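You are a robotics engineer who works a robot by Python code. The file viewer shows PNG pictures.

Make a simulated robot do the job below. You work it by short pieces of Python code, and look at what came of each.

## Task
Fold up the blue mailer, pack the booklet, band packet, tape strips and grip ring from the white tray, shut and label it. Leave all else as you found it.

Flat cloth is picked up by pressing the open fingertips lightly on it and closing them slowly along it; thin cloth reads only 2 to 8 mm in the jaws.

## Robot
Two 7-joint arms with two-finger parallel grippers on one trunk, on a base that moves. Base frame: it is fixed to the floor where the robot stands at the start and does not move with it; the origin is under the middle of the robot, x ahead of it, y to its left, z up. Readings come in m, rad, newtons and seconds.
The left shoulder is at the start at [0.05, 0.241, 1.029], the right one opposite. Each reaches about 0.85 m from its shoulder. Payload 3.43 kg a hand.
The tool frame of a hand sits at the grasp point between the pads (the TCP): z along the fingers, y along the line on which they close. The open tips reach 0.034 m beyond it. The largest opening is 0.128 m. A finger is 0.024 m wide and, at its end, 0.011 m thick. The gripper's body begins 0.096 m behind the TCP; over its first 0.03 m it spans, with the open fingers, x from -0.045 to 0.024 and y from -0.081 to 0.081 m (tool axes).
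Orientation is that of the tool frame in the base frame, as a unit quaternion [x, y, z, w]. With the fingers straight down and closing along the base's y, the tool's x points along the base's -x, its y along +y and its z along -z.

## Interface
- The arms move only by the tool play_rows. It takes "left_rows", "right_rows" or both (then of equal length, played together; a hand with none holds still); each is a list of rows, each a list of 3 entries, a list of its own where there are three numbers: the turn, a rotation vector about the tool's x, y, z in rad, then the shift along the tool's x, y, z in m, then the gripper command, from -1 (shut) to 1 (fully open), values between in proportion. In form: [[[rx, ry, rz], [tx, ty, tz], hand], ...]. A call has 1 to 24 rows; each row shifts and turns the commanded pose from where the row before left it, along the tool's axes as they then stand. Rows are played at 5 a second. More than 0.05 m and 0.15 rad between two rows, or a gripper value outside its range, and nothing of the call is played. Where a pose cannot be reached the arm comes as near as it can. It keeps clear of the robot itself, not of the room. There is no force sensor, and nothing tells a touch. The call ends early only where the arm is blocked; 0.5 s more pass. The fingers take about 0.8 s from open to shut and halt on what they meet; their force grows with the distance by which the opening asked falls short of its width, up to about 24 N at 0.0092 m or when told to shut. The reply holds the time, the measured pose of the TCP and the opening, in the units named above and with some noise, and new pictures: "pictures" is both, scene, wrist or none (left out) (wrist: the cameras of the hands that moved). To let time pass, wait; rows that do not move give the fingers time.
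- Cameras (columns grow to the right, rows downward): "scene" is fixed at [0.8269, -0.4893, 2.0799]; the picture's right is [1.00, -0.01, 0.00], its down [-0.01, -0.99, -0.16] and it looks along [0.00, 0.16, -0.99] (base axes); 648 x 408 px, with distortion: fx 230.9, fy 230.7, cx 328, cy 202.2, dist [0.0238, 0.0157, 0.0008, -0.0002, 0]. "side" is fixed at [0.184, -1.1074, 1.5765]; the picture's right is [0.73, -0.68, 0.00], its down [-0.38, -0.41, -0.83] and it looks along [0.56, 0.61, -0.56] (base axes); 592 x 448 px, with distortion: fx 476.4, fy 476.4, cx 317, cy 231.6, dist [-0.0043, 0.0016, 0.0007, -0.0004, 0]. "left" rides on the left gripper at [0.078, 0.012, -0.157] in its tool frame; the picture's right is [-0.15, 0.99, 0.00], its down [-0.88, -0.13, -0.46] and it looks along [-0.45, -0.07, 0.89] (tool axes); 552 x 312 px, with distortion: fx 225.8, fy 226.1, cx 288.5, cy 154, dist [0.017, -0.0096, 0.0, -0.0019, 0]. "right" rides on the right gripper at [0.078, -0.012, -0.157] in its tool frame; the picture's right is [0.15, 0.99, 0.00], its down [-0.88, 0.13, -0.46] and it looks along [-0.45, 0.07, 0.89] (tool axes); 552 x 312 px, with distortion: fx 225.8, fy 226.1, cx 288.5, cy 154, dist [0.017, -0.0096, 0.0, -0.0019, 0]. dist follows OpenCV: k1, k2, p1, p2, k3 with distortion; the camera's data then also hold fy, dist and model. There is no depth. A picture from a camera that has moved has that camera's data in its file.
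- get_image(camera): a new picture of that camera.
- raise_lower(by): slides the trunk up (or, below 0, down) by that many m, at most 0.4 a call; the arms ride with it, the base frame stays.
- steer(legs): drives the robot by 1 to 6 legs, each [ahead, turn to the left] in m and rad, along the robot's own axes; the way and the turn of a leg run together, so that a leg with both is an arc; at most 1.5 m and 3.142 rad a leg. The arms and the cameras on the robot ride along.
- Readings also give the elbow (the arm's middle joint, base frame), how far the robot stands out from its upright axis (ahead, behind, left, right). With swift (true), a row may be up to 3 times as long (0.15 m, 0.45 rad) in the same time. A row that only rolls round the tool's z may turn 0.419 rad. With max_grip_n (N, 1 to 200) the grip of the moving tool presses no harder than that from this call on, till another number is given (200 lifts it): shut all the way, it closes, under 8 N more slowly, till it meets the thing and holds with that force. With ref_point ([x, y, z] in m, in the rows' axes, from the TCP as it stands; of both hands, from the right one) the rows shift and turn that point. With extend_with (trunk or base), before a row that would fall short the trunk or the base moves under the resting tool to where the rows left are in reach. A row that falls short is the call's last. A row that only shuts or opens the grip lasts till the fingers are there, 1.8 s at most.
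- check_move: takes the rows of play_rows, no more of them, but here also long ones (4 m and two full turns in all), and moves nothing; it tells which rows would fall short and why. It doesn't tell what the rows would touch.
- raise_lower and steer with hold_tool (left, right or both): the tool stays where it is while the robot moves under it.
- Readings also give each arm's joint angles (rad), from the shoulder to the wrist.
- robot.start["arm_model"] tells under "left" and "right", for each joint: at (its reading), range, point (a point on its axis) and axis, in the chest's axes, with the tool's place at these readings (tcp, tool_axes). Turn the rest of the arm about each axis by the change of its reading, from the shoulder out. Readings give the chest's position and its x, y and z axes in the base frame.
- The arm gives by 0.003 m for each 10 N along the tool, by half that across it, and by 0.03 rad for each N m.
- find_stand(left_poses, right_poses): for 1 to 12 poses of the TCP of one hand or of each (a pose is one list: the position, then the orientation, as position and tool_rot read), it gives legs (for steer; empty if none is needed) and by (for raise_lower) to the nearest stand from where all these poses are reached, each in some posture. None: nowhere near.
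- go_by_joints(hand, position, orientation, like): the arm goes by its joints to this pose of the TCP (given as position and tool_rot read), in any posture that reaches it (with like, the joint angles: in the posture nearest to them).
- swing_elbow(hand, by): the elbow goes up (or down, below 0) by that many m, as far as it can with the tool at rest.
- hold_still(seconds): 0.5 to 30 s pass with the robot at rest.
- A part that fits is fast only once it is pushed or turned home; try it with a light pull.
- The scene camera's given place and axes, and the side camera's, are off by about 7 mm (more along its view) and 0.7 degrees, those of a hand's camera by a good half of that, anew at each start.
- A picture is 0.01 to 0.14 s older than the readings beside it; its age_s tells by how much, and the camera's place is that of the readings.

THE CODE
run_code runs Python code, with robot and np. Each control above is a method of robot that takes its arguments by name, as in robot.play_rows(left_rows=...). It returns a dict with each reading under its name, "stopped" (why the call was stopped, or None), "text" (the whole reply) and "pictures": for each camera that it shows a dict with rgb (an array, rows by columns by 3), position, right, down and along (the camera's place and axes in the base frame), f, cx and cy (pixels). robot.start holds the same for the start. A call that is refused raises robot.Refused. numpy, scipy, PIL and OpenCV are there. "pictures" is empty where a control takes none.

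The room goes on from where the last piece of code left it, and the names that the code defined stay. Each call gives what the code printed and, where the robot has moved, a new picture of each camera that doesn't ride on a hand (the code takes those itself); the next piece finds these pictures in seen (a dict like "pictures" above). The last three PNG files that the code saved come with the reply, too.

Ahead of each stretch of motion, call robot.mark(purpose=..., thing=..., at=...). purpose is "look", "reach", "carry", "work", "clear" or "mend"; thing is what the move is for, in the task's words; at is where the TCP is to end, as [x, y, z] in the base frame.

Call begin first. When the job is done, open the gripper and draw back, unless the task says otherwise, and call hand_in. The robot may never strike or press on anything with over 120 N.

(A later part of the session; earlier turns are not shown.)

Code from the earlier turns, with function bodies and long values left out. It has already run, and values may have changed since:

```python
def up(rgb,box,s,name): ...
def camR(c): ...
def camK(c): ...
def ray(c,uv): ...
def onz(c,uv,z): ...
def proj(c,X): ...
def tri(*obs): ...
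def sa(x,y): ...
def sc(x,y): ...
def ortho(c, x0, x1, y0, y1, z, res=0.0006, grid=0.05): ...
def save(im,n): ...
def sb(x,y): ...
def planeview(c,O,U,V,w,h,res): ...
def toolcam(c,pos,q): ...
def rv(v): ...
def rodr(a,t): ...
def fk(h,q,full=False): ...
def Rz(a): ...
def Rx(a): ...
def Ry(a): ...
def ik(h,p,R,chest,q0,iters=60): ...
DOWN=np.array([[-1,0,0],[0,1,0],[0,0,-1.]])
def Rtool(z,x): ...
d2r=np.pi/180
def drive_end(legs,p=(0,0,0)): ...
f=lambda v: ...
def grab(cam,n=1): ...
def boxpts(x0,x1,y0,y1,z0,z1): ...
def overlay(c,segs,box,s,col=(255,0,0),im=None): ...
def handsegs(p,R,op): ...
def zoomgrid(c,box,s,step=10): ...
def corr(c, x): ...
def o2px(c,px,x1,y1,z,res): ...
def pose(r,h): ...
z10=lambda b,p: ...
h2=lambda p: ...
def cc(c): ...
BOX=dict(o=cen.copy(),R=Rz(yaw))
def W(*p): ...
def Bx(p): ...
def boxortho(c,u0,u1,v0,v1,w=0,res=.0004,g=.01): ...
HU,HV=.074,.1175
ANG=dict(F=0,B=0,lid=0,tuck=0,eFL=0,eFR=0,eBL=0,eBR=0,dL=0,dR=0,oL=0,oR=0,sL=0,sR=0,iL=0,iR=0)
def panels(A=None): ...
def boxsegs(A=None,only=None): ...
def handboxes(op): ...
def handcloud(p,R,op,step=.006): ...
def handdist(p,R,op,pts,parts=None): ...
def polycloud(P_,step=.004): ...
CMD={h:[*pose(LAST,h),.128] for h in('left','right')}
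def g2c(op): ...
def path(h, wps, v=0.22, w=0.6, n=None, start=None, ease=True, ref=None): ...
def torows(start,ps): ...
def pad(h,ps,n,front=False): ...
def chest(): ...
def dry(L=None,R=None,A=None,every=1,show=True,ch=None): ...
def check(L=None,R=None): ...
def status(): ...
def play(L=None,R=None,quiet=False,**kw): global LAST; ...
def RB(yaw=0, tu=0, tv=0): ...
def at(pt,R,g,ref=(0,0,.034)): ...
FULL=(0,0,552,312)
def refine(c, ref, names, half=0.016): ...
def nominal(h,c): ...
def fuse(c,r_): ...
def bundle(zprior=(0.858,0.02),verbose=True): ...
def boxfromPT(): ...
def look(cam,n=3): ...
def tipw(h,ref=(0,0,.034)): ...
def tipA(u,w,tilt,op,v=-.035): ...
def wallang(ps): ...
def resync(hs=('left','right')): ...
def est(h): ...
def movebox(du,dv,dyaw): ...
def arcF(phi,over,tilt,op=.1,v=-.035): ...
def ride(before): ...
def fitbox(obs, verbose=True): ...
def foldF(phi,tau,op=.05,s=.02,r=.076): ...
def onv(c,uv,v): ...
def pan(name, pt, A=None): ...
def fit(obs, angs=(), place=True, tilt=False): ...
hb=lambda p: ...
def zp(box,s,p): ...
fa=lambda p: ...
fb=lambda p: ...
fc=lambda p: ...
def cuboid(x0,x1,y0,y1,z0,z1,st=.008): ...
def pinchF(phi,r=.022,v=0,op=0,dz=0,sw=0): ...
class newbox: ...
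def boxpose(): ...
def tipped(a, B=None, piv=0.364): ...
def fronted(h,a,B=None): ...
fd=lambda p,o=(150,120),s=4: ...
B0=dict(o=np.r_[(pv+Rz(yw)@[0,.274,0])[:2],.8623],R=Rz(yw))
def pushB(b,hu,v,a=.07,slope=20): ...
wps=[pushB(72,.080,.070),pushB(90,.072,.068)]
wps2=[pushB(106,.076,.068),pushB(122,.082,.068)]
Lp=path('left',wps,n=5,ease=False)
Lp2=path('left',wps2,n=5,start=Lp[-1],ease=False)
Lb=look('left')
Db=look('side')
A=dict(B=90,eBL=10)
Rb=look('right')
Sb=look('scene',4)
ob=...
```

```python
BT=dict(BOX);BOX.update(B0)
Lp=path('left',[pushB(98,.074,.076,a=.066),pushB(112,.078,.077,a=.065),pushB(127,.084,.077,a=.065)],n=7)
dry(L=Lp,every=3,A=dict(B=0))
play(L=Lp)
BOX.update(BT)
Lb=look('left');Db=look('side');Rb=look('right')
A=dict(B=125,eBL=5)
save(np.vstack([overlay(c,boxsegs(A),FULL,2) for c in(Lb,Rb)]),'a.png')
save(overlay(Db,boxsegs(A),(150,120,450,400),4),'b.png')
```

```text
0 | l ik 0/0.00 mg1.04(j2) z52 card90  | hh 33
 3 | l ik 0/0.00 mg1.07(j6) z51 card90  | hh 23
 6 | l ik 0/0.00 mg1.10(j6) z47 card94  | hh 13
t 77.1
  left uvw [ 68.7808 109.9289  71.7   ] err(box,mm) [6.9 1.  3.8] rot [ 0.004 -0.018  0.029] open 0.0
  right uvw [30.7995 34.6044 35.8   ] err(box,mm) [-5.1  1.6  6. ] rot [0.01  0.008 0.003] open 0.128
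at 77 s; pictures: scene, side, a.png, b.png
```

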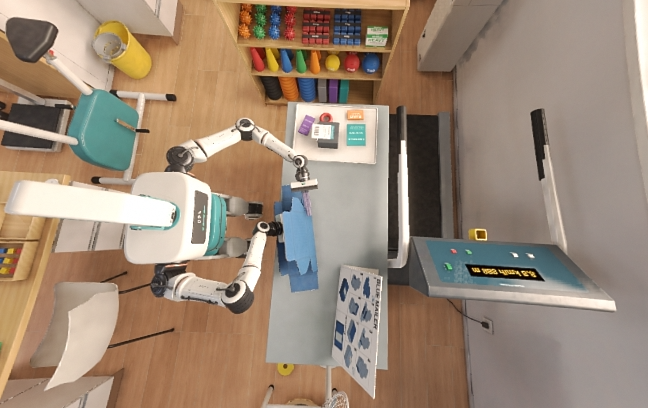

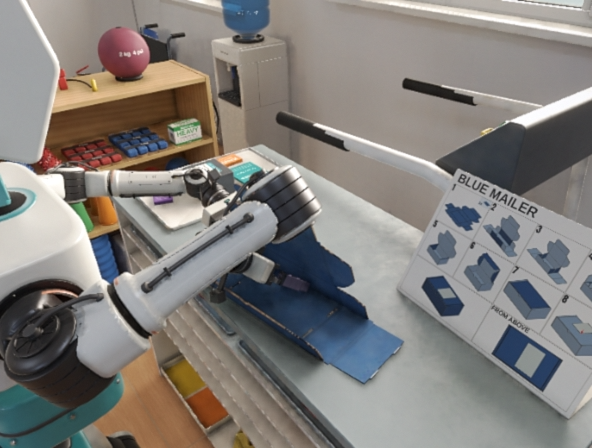

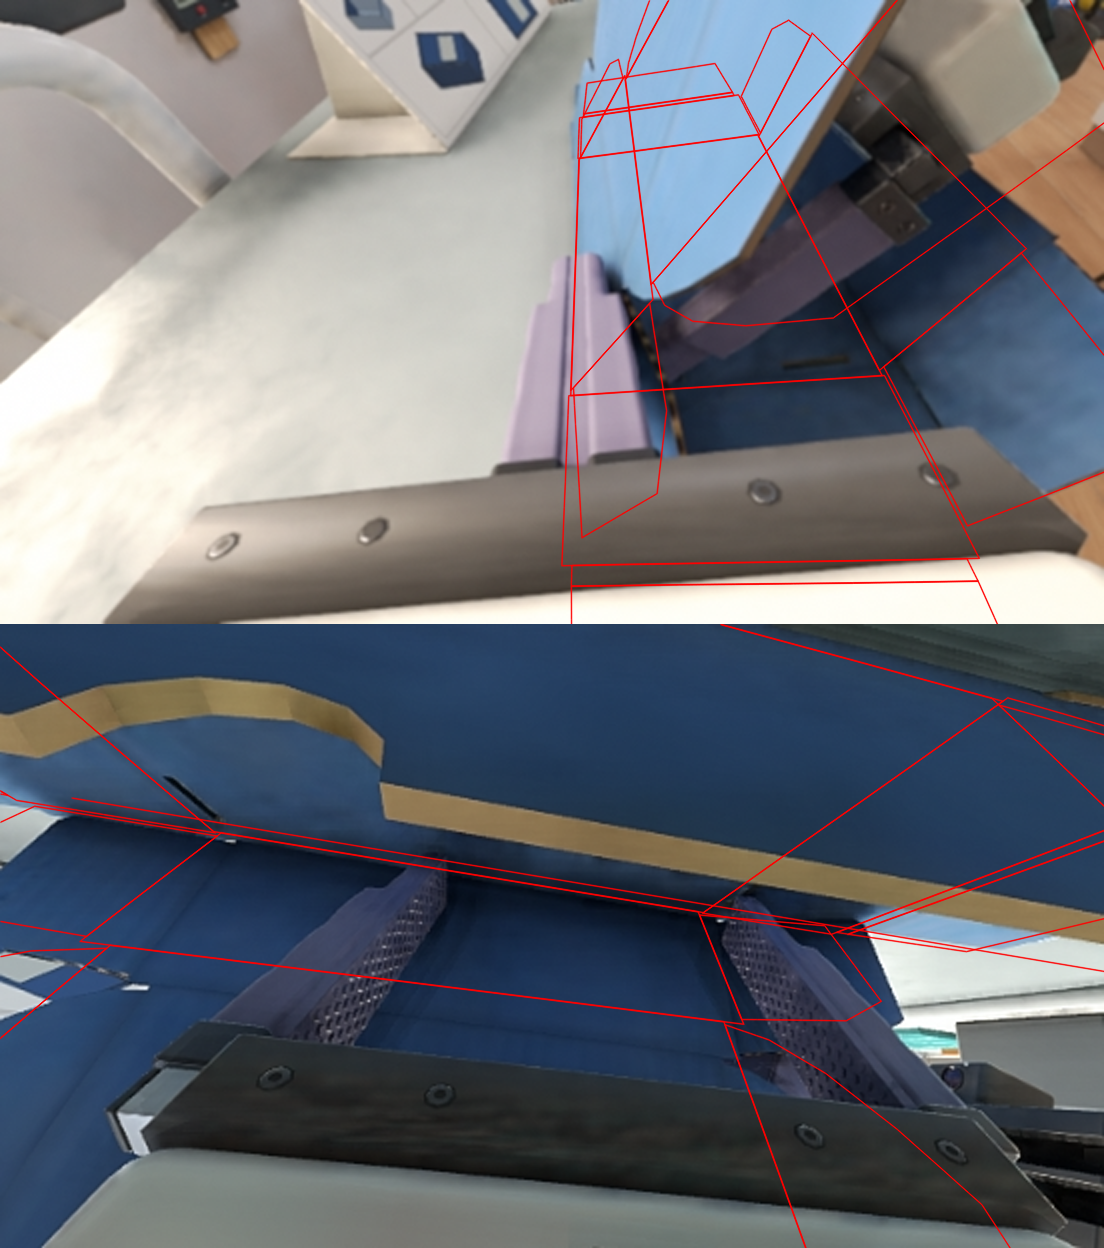

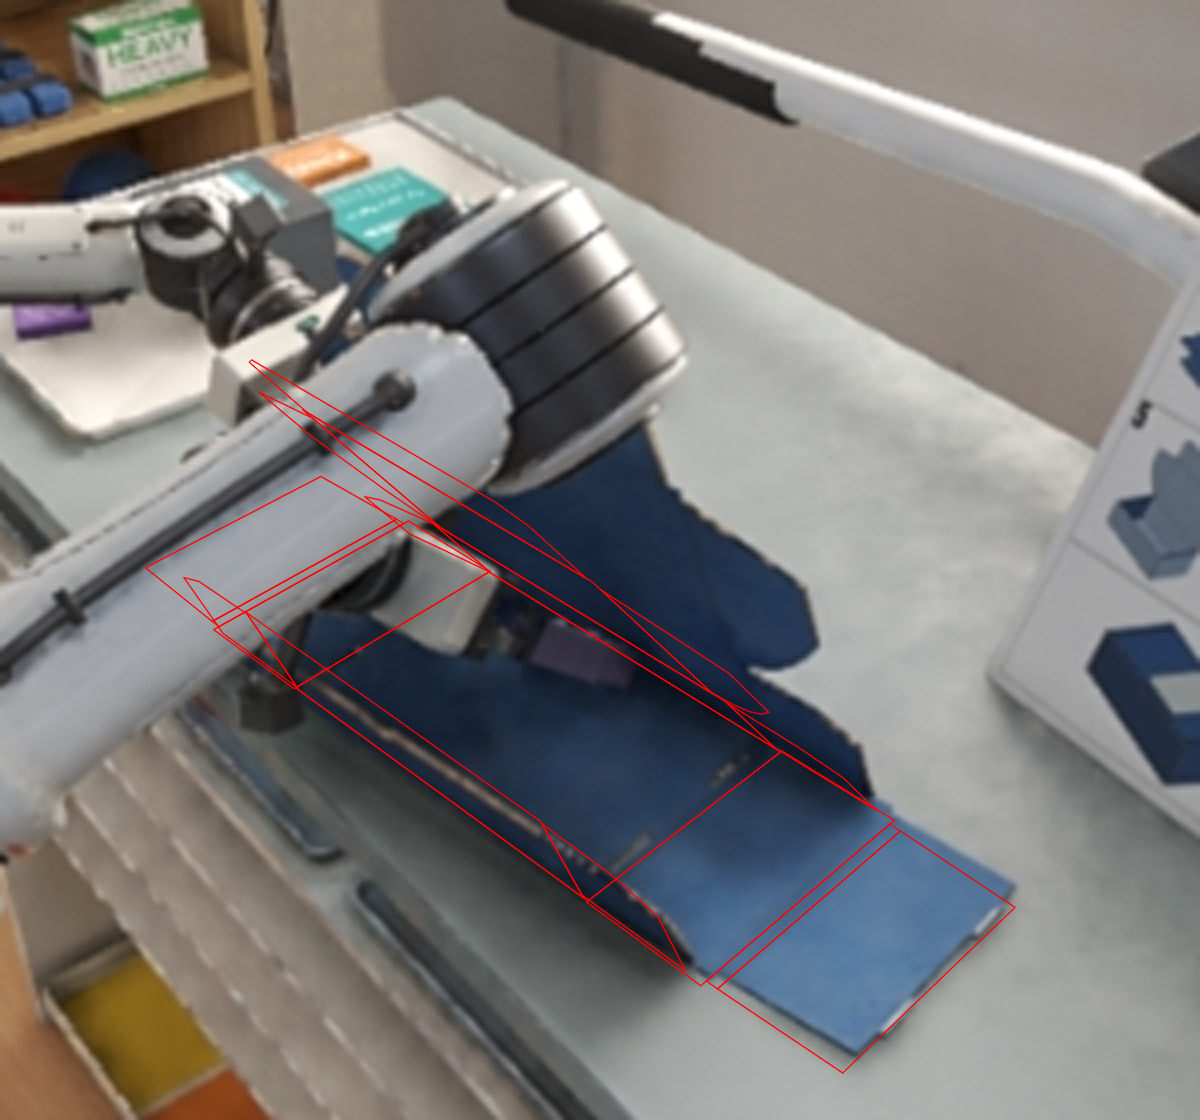

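```python
def handboxes(op):
    B=[]
    for s in(1,-1):
        B.append((-.012,.012,*sorted((s*op/2,s*(op/2+.0105))),-.012,.034));B.append((-.012,.012,*sorted((s*op/2,s*(op/2+.017))),-.096,-.012))
    e=max(.077,op/2+.018)
    B.append((-.025,.024,-e,e,-.135,-.096));B.append((-.046,0,-.025,.025,-.15,-.096));B.append((-.04,.04,-.04,.04,-.275,-.135));B.append((.04,.098,-.028,.028,-.185,-.145))
    return B
def pinchB(beta,v=.075,r=.035,op=0,sig=62,dz=0,back=0):
    R=BOX['R']@Ry((90-beta)*d2r)@Rx(-sig*d2r)@Rz(90*d2r)@DOWN
    d=np.array([np.cos(beta*d2r),0,np.sin(beta*d2r)])
    return [W(np.array([HU,v,-.0013+dz])+d*r)-R[:,2]*(.034+back),R,op]
BOX.update(B0)
Lp=path('left',[pushB(100,.074,.078,a=.066),pushB(75,.074,.08,a=.066),pushB(52,.076,.084,a=.066)],n=6)
BOX['o']=np.array([.664,-.464,.8623]);BOX['R']=Rz(8*d2r)
Lp+=path('left',[at((.14,.195,.065),RB(90,0,-68),.0),pinchB(56,op=.03,back=.135)],n=8,start=Lp[-1])
dry(L=Lp[5:],A=dict(B=56,eBL=0),every=1)
robot.mark(purpose='reach',thing='blue mailer back wall',at=Lp[-1][0].tolist())
```

```text
0 | l ik 0/0.00 mg0.82(j4) z26 card59 eBL:1 B:9 dL:11 | hh 54
 1 | l ik 0/0.00 mg0.81(j6) z38 card41 eBL:10 dL:16 | hh 67
 2 | l ik 0/0.00 mg0.74(j6) z50 card41  | hh 97
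 3 | l ik 0/0.00 mg0.71(j6) z57 card45  | hh 111
 4 | l ik 0/0.00 mg0.62(j6) z60 card49  | hh 110
 5 | l ik 0/0.00 mg0.52(j6) z62 card51  | hh 111
 6 | l ik 0/0.00 mg0.41(j6) z62 card52  | hh 112
 7 | l ik 1/0.00 mg0.10(j4) z61 card51  | hh 111
 8 | l ik 10/0.01 mg0.00(j4) z60 card50  | hh 110
at 77 s; pictures: none, as the robot has not moved
```

```python
BOX.update(B0)
Lp=path('left',[pushB(100,.074,.078,a=.066),pushB(75,.074,.08,a=.066),pushB(50,.076,.086,a=.066)],n=6)
BOX['o']=np.array([.664,-.464,.8623]);BOX['R']=Rz(8*d2r)
Lp+=path('left',[at((.138,.165,.058),RB(90,0,-68),.0),pinchB(57,op=.028,back=.108,sig=65,r=.04)],n=8,start=Lp[-1])
dry(L=Lp[5:],A=dict(B=56,eBL=0),every=1);print(check(L=Lp))
play(L=Lp)
Lb=look('left');Db=look('side');Rb=look('right')
A=dict(B=57,eBL=0)
save(np.vstack([overlay(c,boxsegs(A),FULL,2) for c in(Lb,Rb)]),'a.png')
save(overlay(Db,boxsegs(A),(150,120,450,400),4),'b.png')
```

```text
0 | l ik 0/0.00 mg0.80(j4) z24 card56 eBL:2 B:11 dL:13 | hh 55
 1 | l ik 0/0.00 mg0.82(j6) z37 card43 eBL:11 dL:14 B:18 | hh 65
 2 | l ik 0/0.00 mg0.79(j6) z48 card47 eBL:14 | hh 84
 3 | l ik 0/0.00 mg0.74(j6) z51 card50 eBL:11 | hh 86
 4 | l ik 0/0.00 mg0.67(j6) z53 card49 eBL:6 dL:20 | hh 85
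 5 | l ik 0/0.00 mg0.59(j6) z54 card48 eBL:8 | hh 86
 6 | l ik 0/0.00 mg0.52(j6) z53 card45 eBL:10 | hh 86
 7 | l ik 0/0.00 mg0.44(j6) z52 card42 eBL:14 | hh 87
 8 | l ik 0/0.00 mg0.32(j4) z51 card39 eBL:17 | hh 87
every row is in reach
t 81.0
  left uvw [127.6397 202.6077  83.4   ] err(box,mm) [-0.8 -1.1  0.8] rot [-0.003  0.001 -0.   ] open 0.0277
  right uvw [37.3957 41.9033 32.3   ] err(box,mm) [0.6 0.9 2.5] rot [-0.    -0.004  0.009] open 0.1281
at 81 s; pictures: scene, side, a.png, b.png
```

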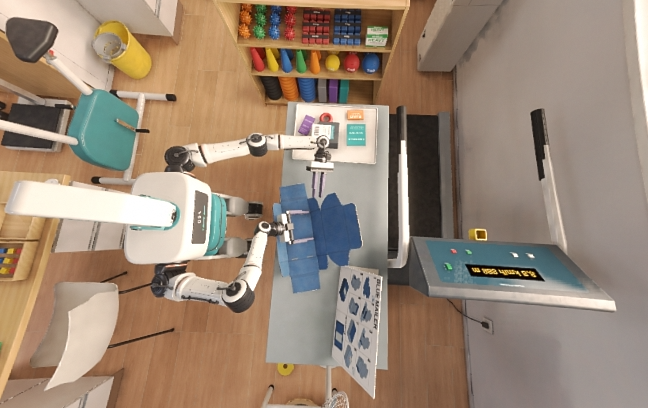

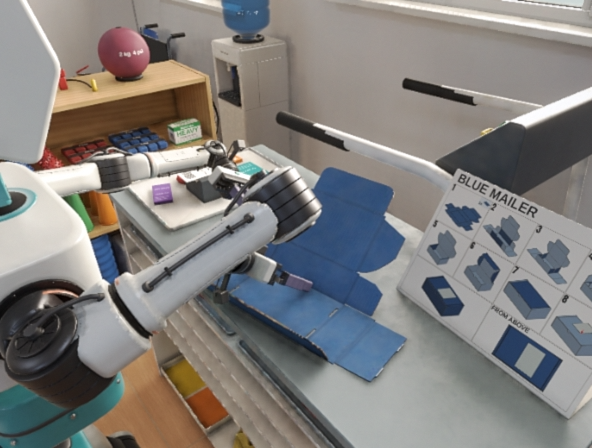

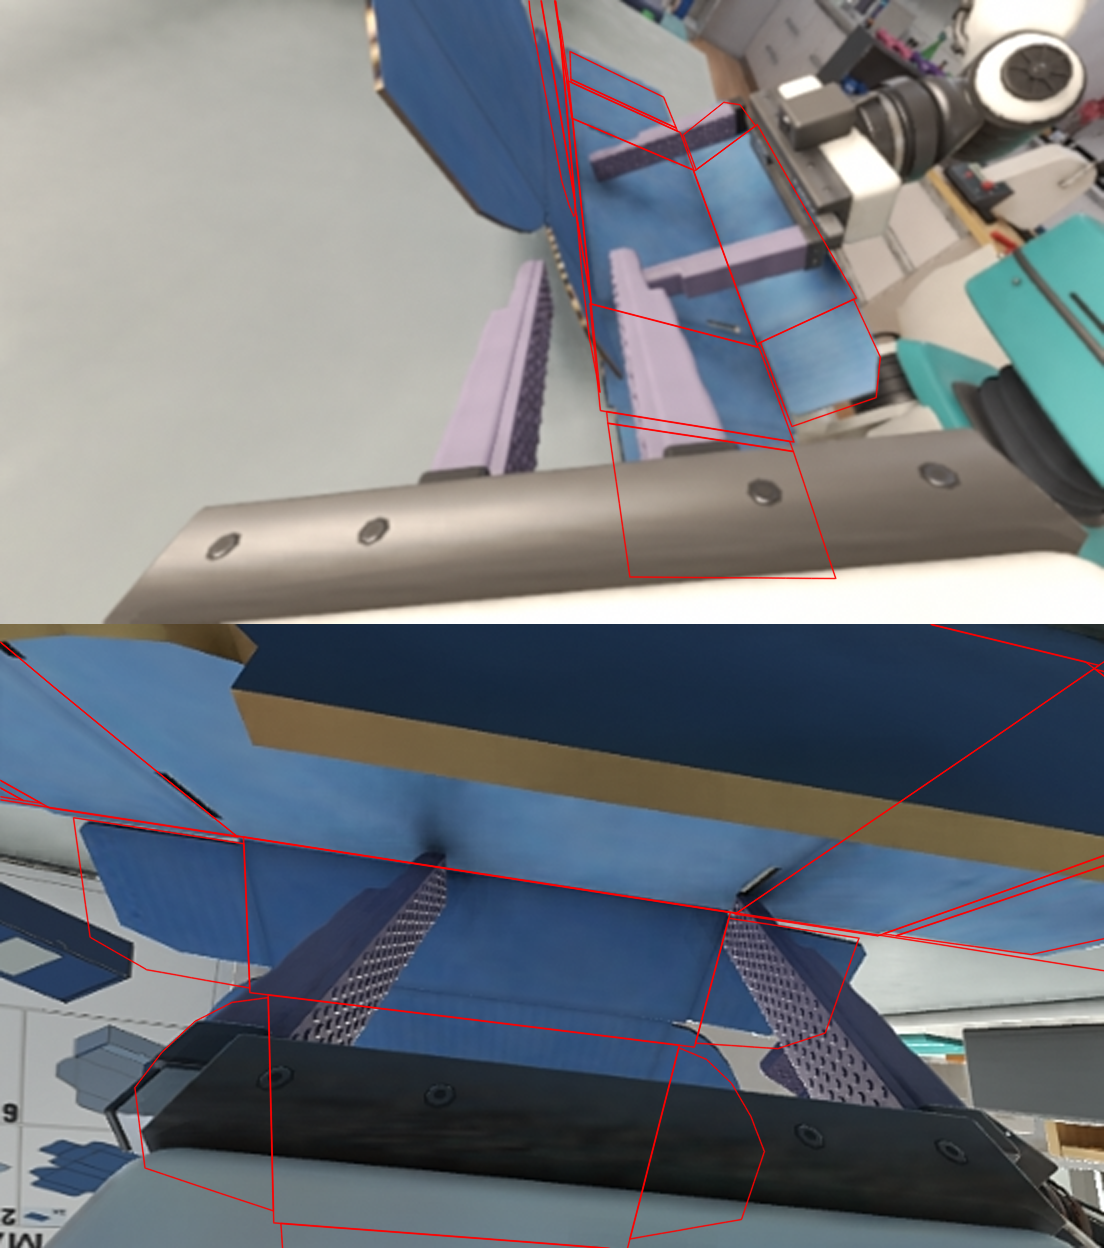

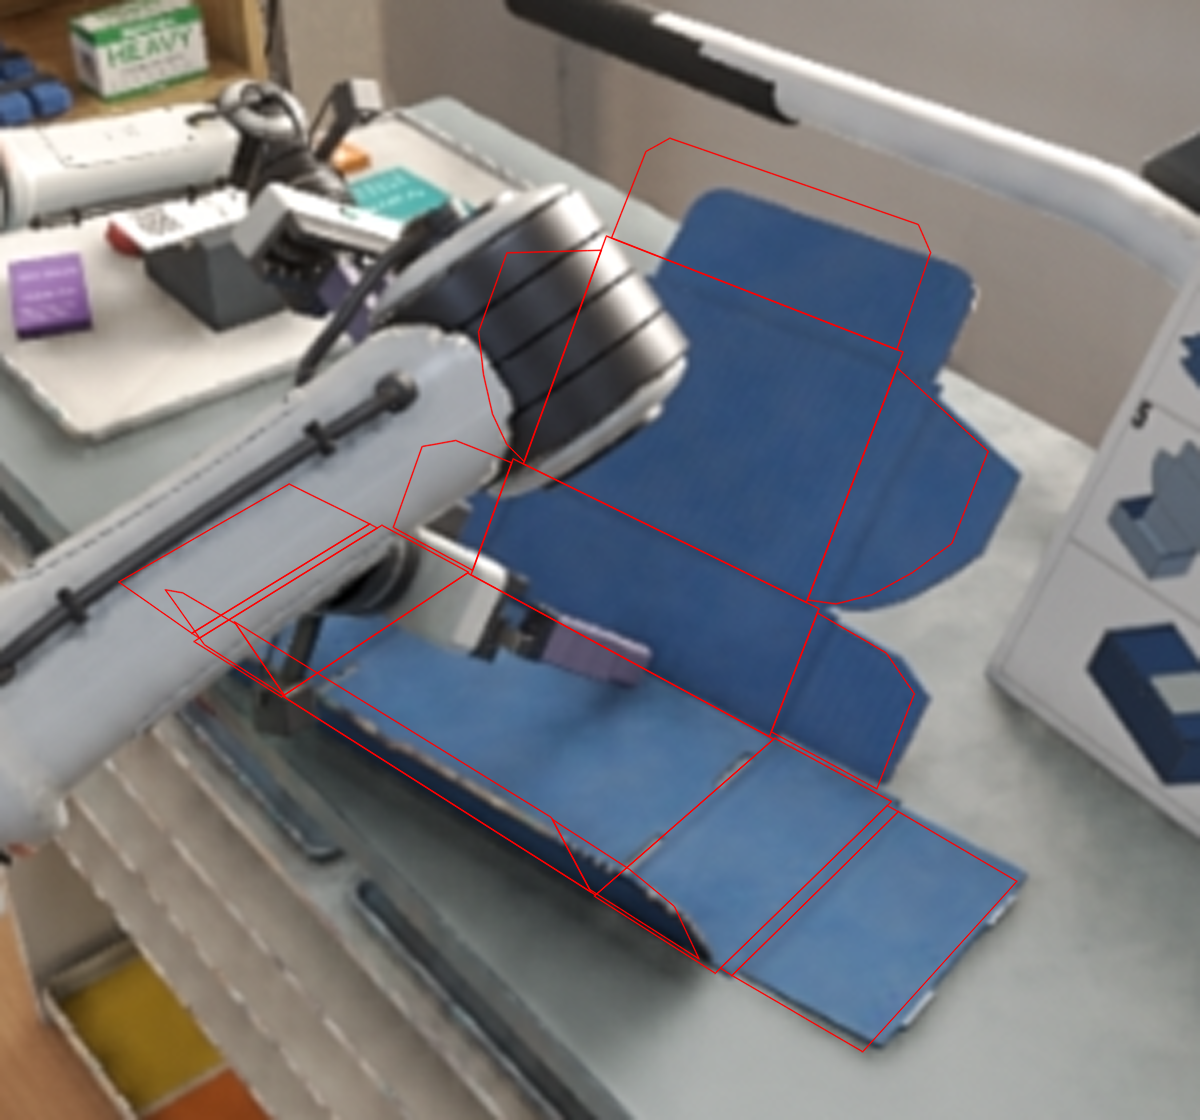

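```python
ANG.update(B=48,eBL=8,lid=-2)
ob=[(Lb,'base',(-.0395,.1114),h2((723,326))),(Lb,'B',(.1505,.108),h2((546,226))),(Lb,'dL',(.262,.1725),h2((377,90))),(Lb,'eBL',(.077,.184),h2((620,376))),(Lb,'eFL',(-.077,.184),h2((793,427))),(Lb,'F',(-.15,.1145),h2((858,297))),(Lb,'eFL',(-.133,.184),h2((877,397))),
(Rb,'base',(.0385,-.1114),hb((190,795))),(Rb,'base',(.0385,.1114),hb((758,883))),(Rb,'base',(.074,-.1175),hb((238,840))),(Rb,'B',(.1505,.106),hb((673,1022))),
(Db,'iR',(-.068,-.274),fd((880,1046))),(Db,'iR',(.067,-.274),fd((1027,876))),(Db,'dR',(.262,-.1725),fd((1020,475))),(Db,'B',(.1505,-.108),fd((832,612))),(Db,'eBR',(.1305,-.184),fd((930,698)))]
fit(ob,['B','lid','eBL','F'])
b=ANG['B']+3
Lp=path('left',[pinchB(b,op=.034,back=.09,sig=65,r=.04),pinchB(b,op=.03,back=0,sig=65,r=.04)],n=7)
dry(L=Lp,every=1);print(check(L=Lp))
```

```text
box [ 0.6645 -0.468   0.8623] rotvec deg [0.     0.     9.4345] {'B': np.float64(41.7), 'lid': np.float64(-0.6), 'eBL': np.float64(8.2), 'F': np.float64(62.4)} res [-0.2  0.4 -0.9 -6.5 -0.1 -0.   0.4  3.9  0.1 -4.3  0.2  0.3  1.4 -2.7  1.7  0.2 -0.3 -1.2 -1.7 -1.2 -0.9  0.  -0.3  0.3 -0.7 -0.1 -0.5 -0.8 -1.1
 -1.2 -0.3 -0.7]
 0 | l ik 3/0.01 mg0.16(j4) z45 card32 dL:17 eBL:18 | hh 86
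 1 | l ik 13/0.01 mg0.30(j4) z39 card24 eBL:15 dL:17 | hh 82
 2 | l ik 18/0.01 mg0.30(j4) z28 card14 eBL:13 dL:17 | hh 75
 3 | l ik 19/0.01 mg0.30(j4) z19 card9 eBL:9 dL:19 | hh 63
 4 | l ik 15/0.01 mg0.30(j4) z11 card24 eBL:8 B:17 dL:18 | hh 44
 5 | l ik 10/0.01 mg0.30(j4) z4 card47 eBL:9 B:15 dL:16 | hh 32
 6 | l ik 2/0.01 mg0.08(j4) z-3 card49 eBL:10 B:12 dL:14 | hh 30
left hand would fall short: row 1, 2, 3 (row 1: the arm is stretched; short by 0.003 m and 0.035 rad; the last pose is in reach with the trunk moved by -0.05 m; with extend_with the robot looks for a place from which the rows are in reach)
at 81 s; pictures: scene, side
```

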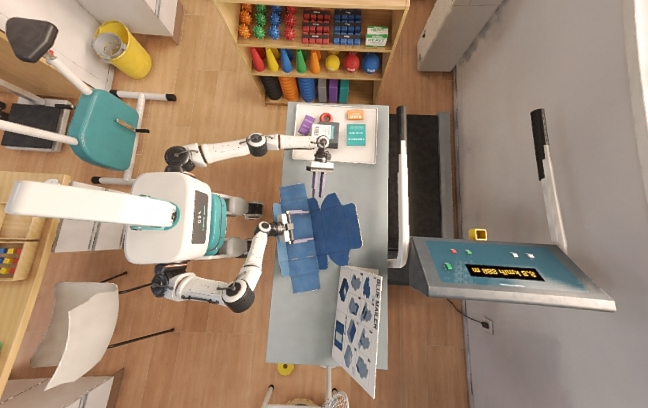

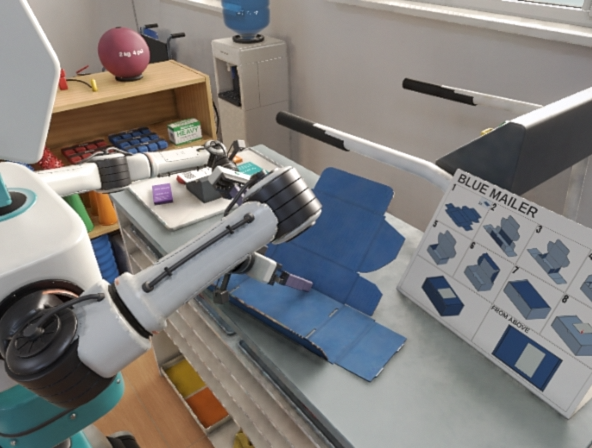

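```python
print('right-F',handdist(*CMD['right'],polycloud(panels()['F'],.002)))
Lp=path('left',[pinchB(56,op=.052,back=.098,sig=65,r=.04)],n=2)
Lp+=path('left',[pinchB(56,op=.052,back=0,sig=65,r=.04)],n=6,start=Lp[-1])
dry(L=Lp,every=1);print(check(L=Lp))
```

```text
right-F 0.012891279146592105
 0 | l ik 0/0.00 mg0.41(j6) z45 card38 eBL:16 dL:16 | hh 78
 1 | l ik 0/0.00 mg0.46(j6) z39 card37 dL:15 eBL:17 | hh 70
 2 | l ik 0/0.00 mg0.50(j6) z34 card37 dL:10 eBL:14 | hh 59
 3 | l ik 0/0.00 mg0.55(j6) z29 card37 dL:8 eBL:11 B:19 | hh 47
 4 | l ik 0/0.00 mg0.59(j6) z22 card43 dL:8 B:8 eBL:9 | hh 34
 5 | l ik 0/0.00 mg0.63(j6) z16 card55 dL:8 B:8 eBL:9 | hh 26
 6 | l ik 0/0.00 mg0.66(j4) z10 card68 dL:8 B:8 eBL:9 | hh 24
 7 | l ik 0/0.00 mg0.66(j4) z5 card71 dL:8 B:8 eBL:9 | hh 24
every row is in reach
at 81 s; pictures: scene, side
```

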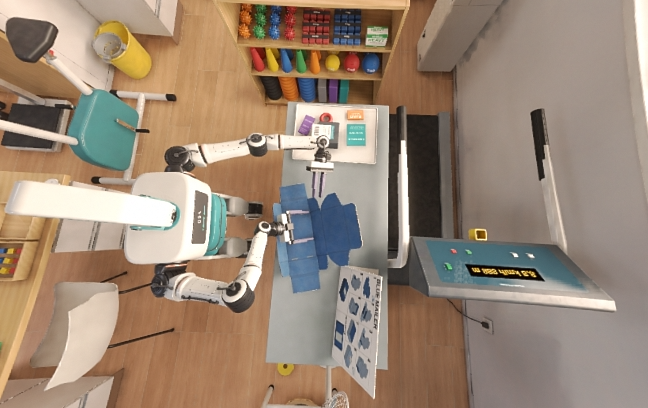

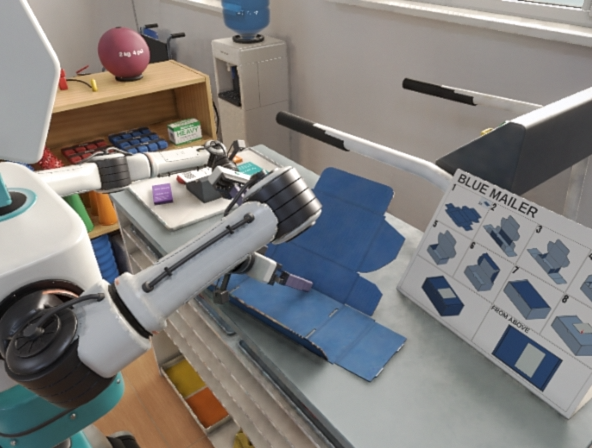

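```python
robot.mark(purpose='reach',thing='blue mailer back wall',at=Lp[-1][0].tolist())
play(L=Lp,quiet=True)
La=look('left')
play(L=[[CMD['left'][0],CMD['left'][1],0.]])
Lb=look('left');Db=look('side')
save(np.vstack([overlay(La,boxsegs(),FULL,2),overlay(Lb,boxsegs(dict(B=56,eBL=0)),FULL,2)]),'a.png')
save(overlay(Db,boxsegs(dict(B=56,eBL=0)),(150,120,450,400),4),'b.png')
```

```text
t 84.3
  left uvw [104.4648 106.7724  45.1   ] err(box,mm) [0.1 1.  1.3] rot [ 0.     0.003 -0.001] open 0.0029
  right uvw [38.7517 45.0087 32.2   ] err(box,mm) [0.7 0.9 2.4] rot [-0.    -0.004  0.009] open 0.1281
at 84 s; pictures: scene, side, a.png, b.png
```

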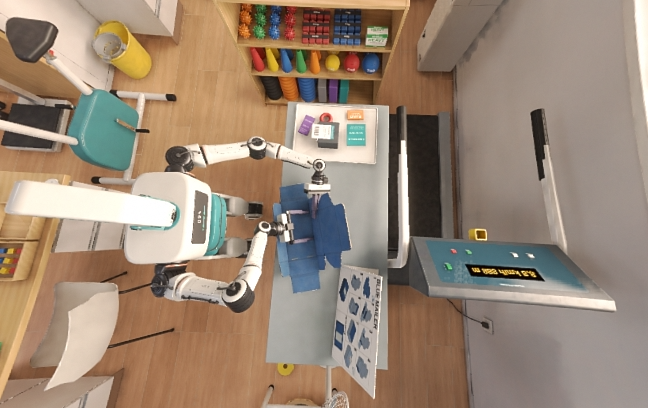

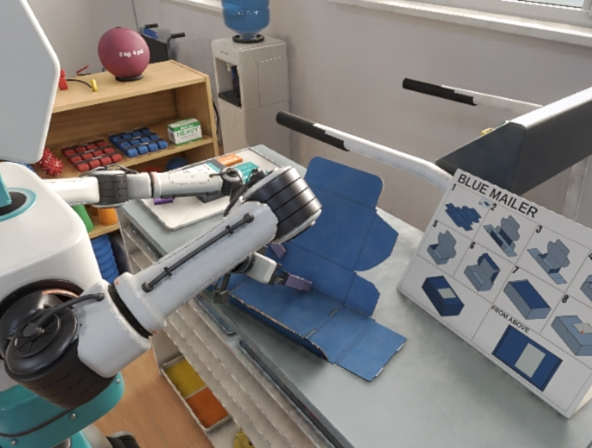

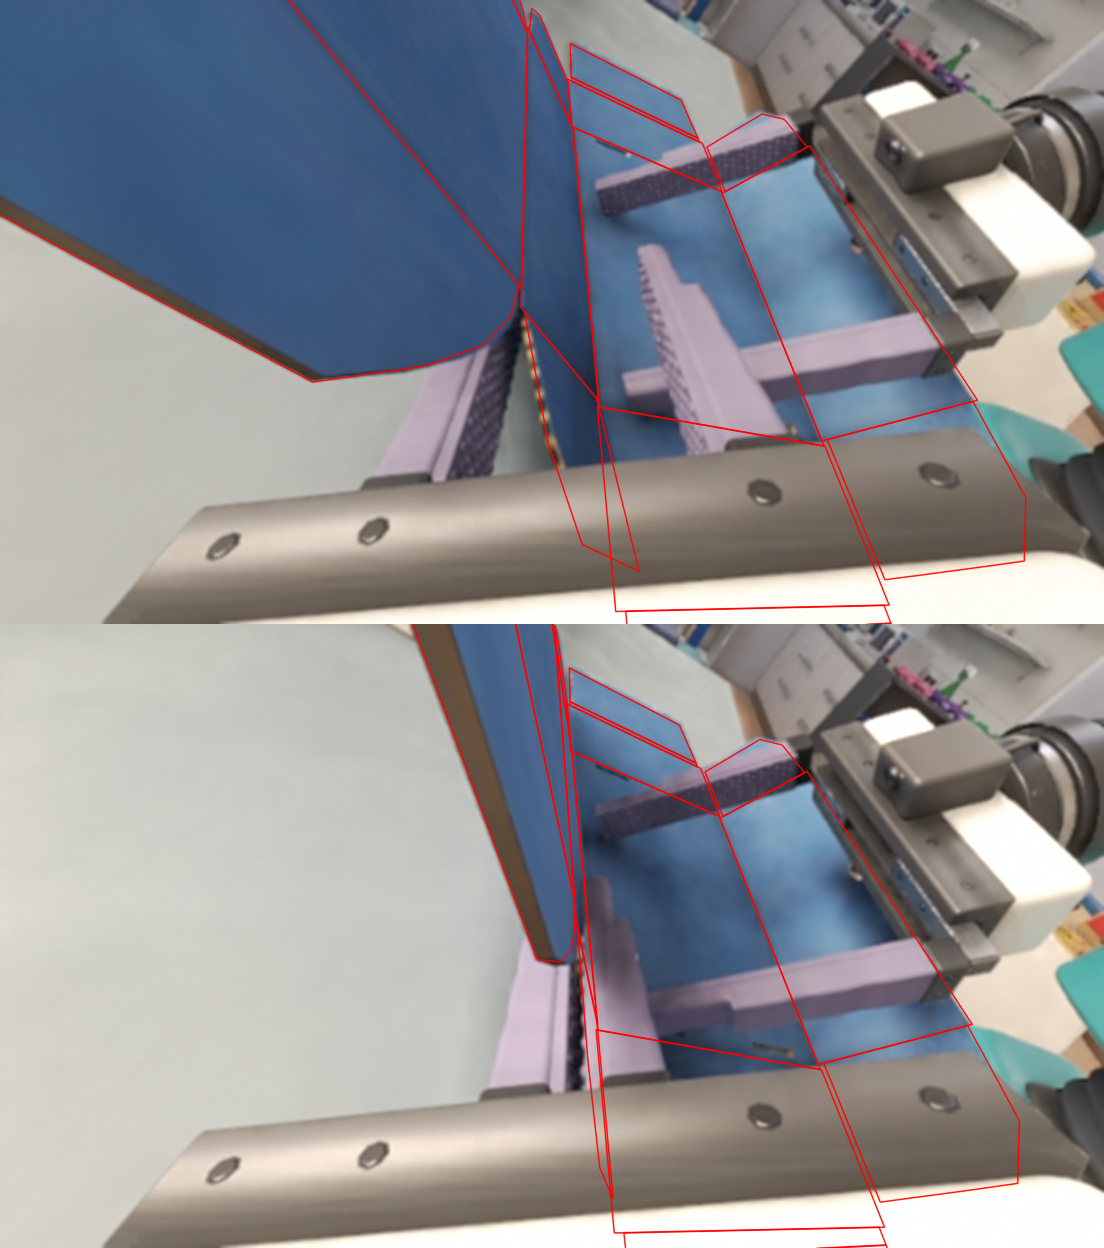

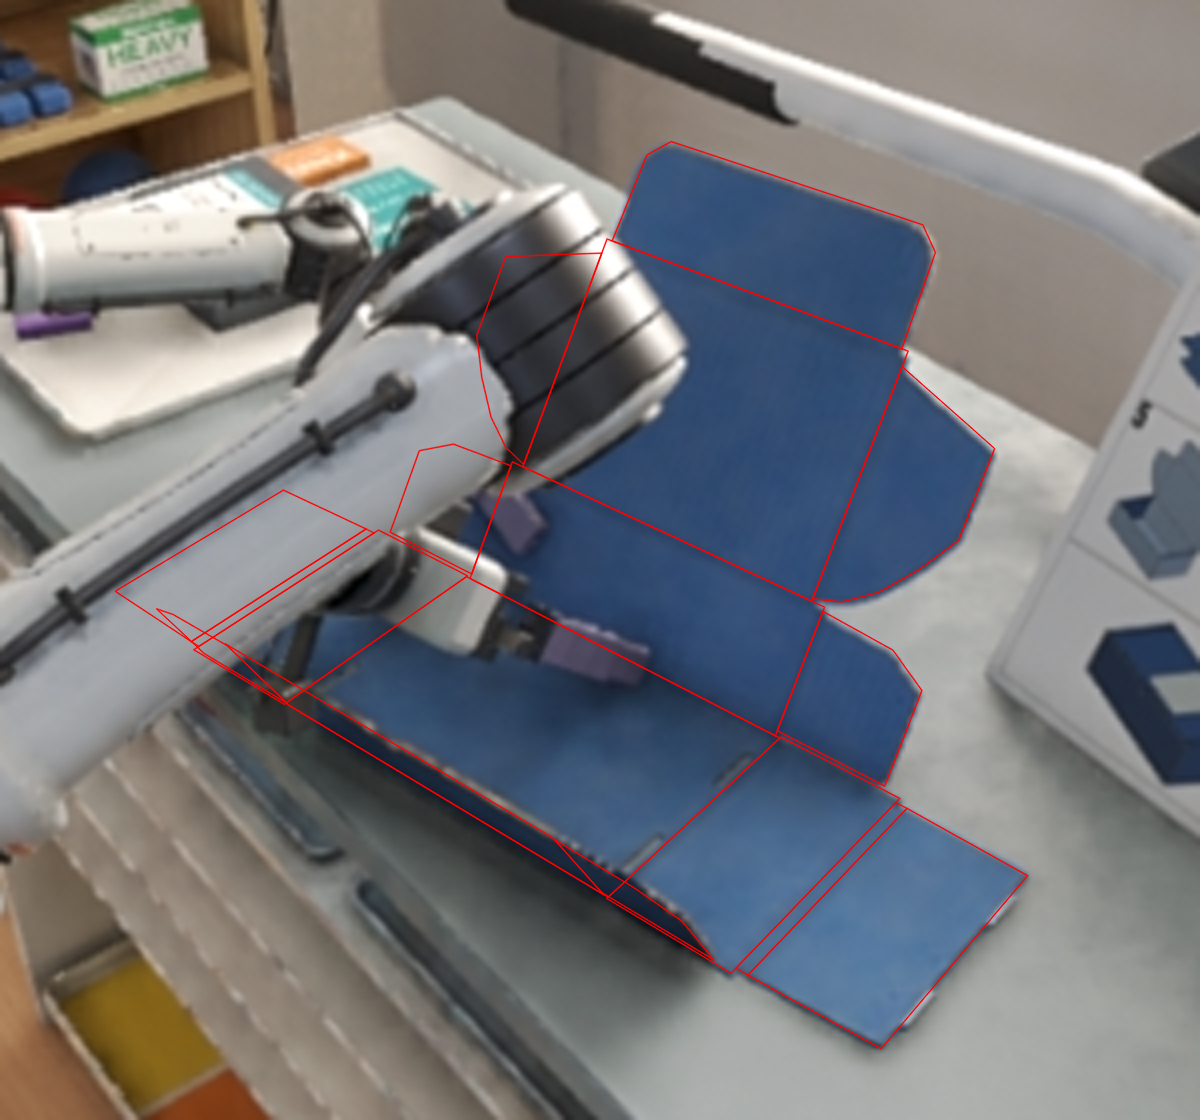

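```python
ANG.update(B=56,eBL=0,lid=0)
def holdB(beta,dz=0): return pinchB(beta,op=0,sig=65,r=.04,dz=dz)
def sm(s): s=np.clip(s,0,1);return s*s*(3-2*s)
b0=boxpose();b1=np.array([.675,-.41,5.])
p,R,_=CMD['right']
FE0=(-.012,0,.034)
Rp=path('right',[[p-R[:,2]*.03+[0,0,.03],R,.11],at((-.05,.045,.10),RB(0,44),.07,FE0)],n=5)
with newbox(*b1): Rp+=path('right',[at((-.125,.03,.098),RB(0,42),.05,FE0),at((-.125,.03,.055),RB(0,42),.05,FE0)],n=8,start=Rp[-1])
Lp=[];BS=[];N=26
for i in range(1,N+1):
    be=56+(122-56)*sm((i-2)/14) if i<=16 else 122-(122-65)*sm((i-16)/10)
    b=b0+(b1-b0)*sm((i-4)/10)
    with newbox(*b): Lp.append(holdB(be,.0005))
    BS.append((b,be))
def dry2(L,R,BS,key,every=2):
    global CMD
    n=max(len(L or []),len(R or []))
    for i in list(range(0,n,every))+[n-1]:
        with newbox(*BS[min(i,len(BS)-1)][0]):
            print(i,end=' ');dry([L[min(i,len(L)-1)]] if L else None,[R[min(i,len(R)-1)]] if R else None,A=key(BS[min(i,len(BS)-1)]))
dry2(Lp,Rp,BS,lambda s:dict(B=s[1]));print(check(Lp,Rp))
```

```text
0  0 | l ik 0/0.00 mg0.67(j4) z19 card71 eBL:-0 B:-0 dL:7 | r ik 0/0.00 mg0.44(j5) z30 card211  | hh 26
2  0 | l ik 0/0.00 mg0.69(j4) z20 card73 eBL:-0 B:-0 dL:7 | r ik 0/0.00 mg0.34(j4) z72 card261  | hh 80
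4  0 | l ik 0/0.00 mg0.80(j6) z23 card84 eBL:-0 B:-0 dL:7 | r ik 0/0.00 mg0.13(j4) z86 card322  | hh 143
6  0 | l ik 0/0.00 mg0.91(j6) z27 card85 B:-0 eBL:-0 dL:7 | r ik 0/0.00 mg0.13(j4) z86 card327 F:18 | hh 141
8  0 | l ik 0/0.00 mg1.03(j6) z31 card86 B:-0 eBL:-0 dL:7 | r ik 0/0.00 mg0.15(j4) z85 card319  | hh 140
10  0 | l ik 0/0.00 mg1.13(j6) z28 card89 B:-0 eBL:-0 dL:7 | r ik 0/0.00 mg0.17(j4) z75 card317  | hh 139
12  0 | l ik 0/0.00 mg1.04(j4) z24 card78 B:-0 eBL:-0 dL:7 | r ik 0/0.00 mg0.18(j4) z41 card311 F:19 | hh 142
14  0 | l ik 0/0.00 mg0.98(j4) z21 card68 B:-0 eBL:-0 dL:7 | r ik 0/0.00 mg0.18(j4) z41 card311 F:20 | hh 138
16  0 | l ik 0/0.00 mg0.99(j4) z22 card69 B:-0 eBL:-0 dL:7 | r ik 0/0.00 mg0.18(j4) z41 card311 F:20 | hh 138
18  0 | l ik 0/0.00 mg1.10(j4) z26 card82 B:-0 eBL:-0 dL:7 | r ik 0/0.00 mg0.18(j4) z41 card311 F:20 | hh 149
20  0 | l ik 0/0.00 mg0.96(j6) z30 card70 B:-0 eBL:-0 dL:7 | r ik 0/0.00 mg0.18(j4) z41 card311 F:20 | hh 173
22  0 | l ik 0/0.00 mg0.73(j6) z28 card56 eBL:-0 B:-0 dL:7 | r ik 0/0.00 mg0.18(j4) z41 card311 F:20 | hh 197
24  0 | l ik 0/0.00 mg0.50(j4) z24 card44 B:-0 eBL:-0 dL:7 | r ik 0/0.00 mg0.18(j4) z41 card311 F:20 | hh 203
25  0 | l ik 0/0.00 mg0.43(j4) z24 card42 B:-0 eBL:-0 dL:7 | r ik 0/0.00 mg0.18(j4) z41 card311 F:20 | hh 204
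every row is in reach
at 84 s; pictures: scene, side
```

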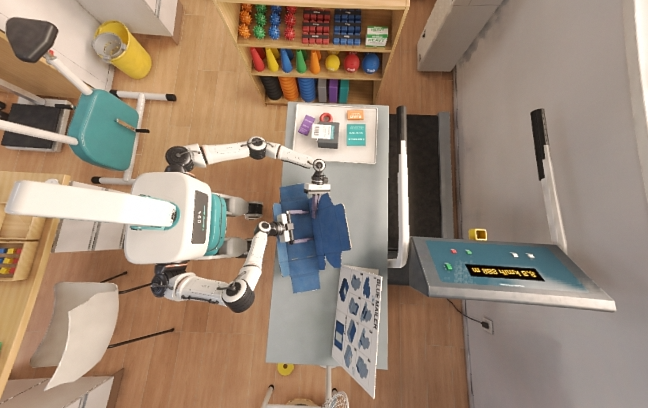

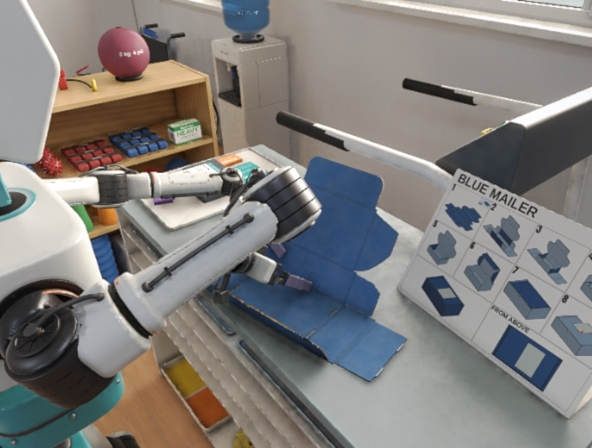

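```python
Rp=path('right',[[p-R[:,2]*.03+[0,0,.03],R,.11],at((-.05,.045,.10),RB(0,40),.07,FE0)],n=5)
with newbox(*b1): Rp+=path('right',[at((-.122,.03,.098),RB(0,35),.05,FE0),at((-.12,.03,.055),RB(0,35),.05,FE0)],n=8,start=Rp[-1])
Lp=[];BS=[];N=23
for i in range(1,N+1):
    be=56+(130-56)*sm((i-2)/14) if i<=16 else 130-(130-92)*sm((i-16)/7)
    b=b0+(b1-b0)*sm((i-4)/10)
    with newbox(*b): Lp.append(holdB(be,.0005))
    BS.append((b,be))
print(check(Lp,Rp))
robot.mark(purpose='work',thing='blue mailer back wall',at=Lp[-1][0].tolist())
play(Lp,Rp)
BOX['o']=np.array([b1[0],b1[1],.8623]);BOX['R']=Rz(b1[2]*d2r);ANG['B']=92
Lb=look('left');Db=look('side');Rb=look('right')
save(np.vstack([overlay(c,boxsegs(),FULL,2) for c in(Lb,Rb)]),'a.png')
save(overlay(Db,boxsegs(),(150,120,450,400),4),'b.png')
```

```text
every row is in reach
t 89.4
  left uvw [101.7288 154.9729  55.6   ] err(box,mm) [ 1.8 -0.4  2.1] rot [ 0.002  0.004 -0.002] open 0.0029
  right uvw [-126.1491   96.4348   76.4   ] err(box,mm) [ 0.5 -0.5  0.4] rot [ 0.004  0.001 -0.   ] open 0.0499
at 89 s; pictures: scene, side, a.png, b.png
```

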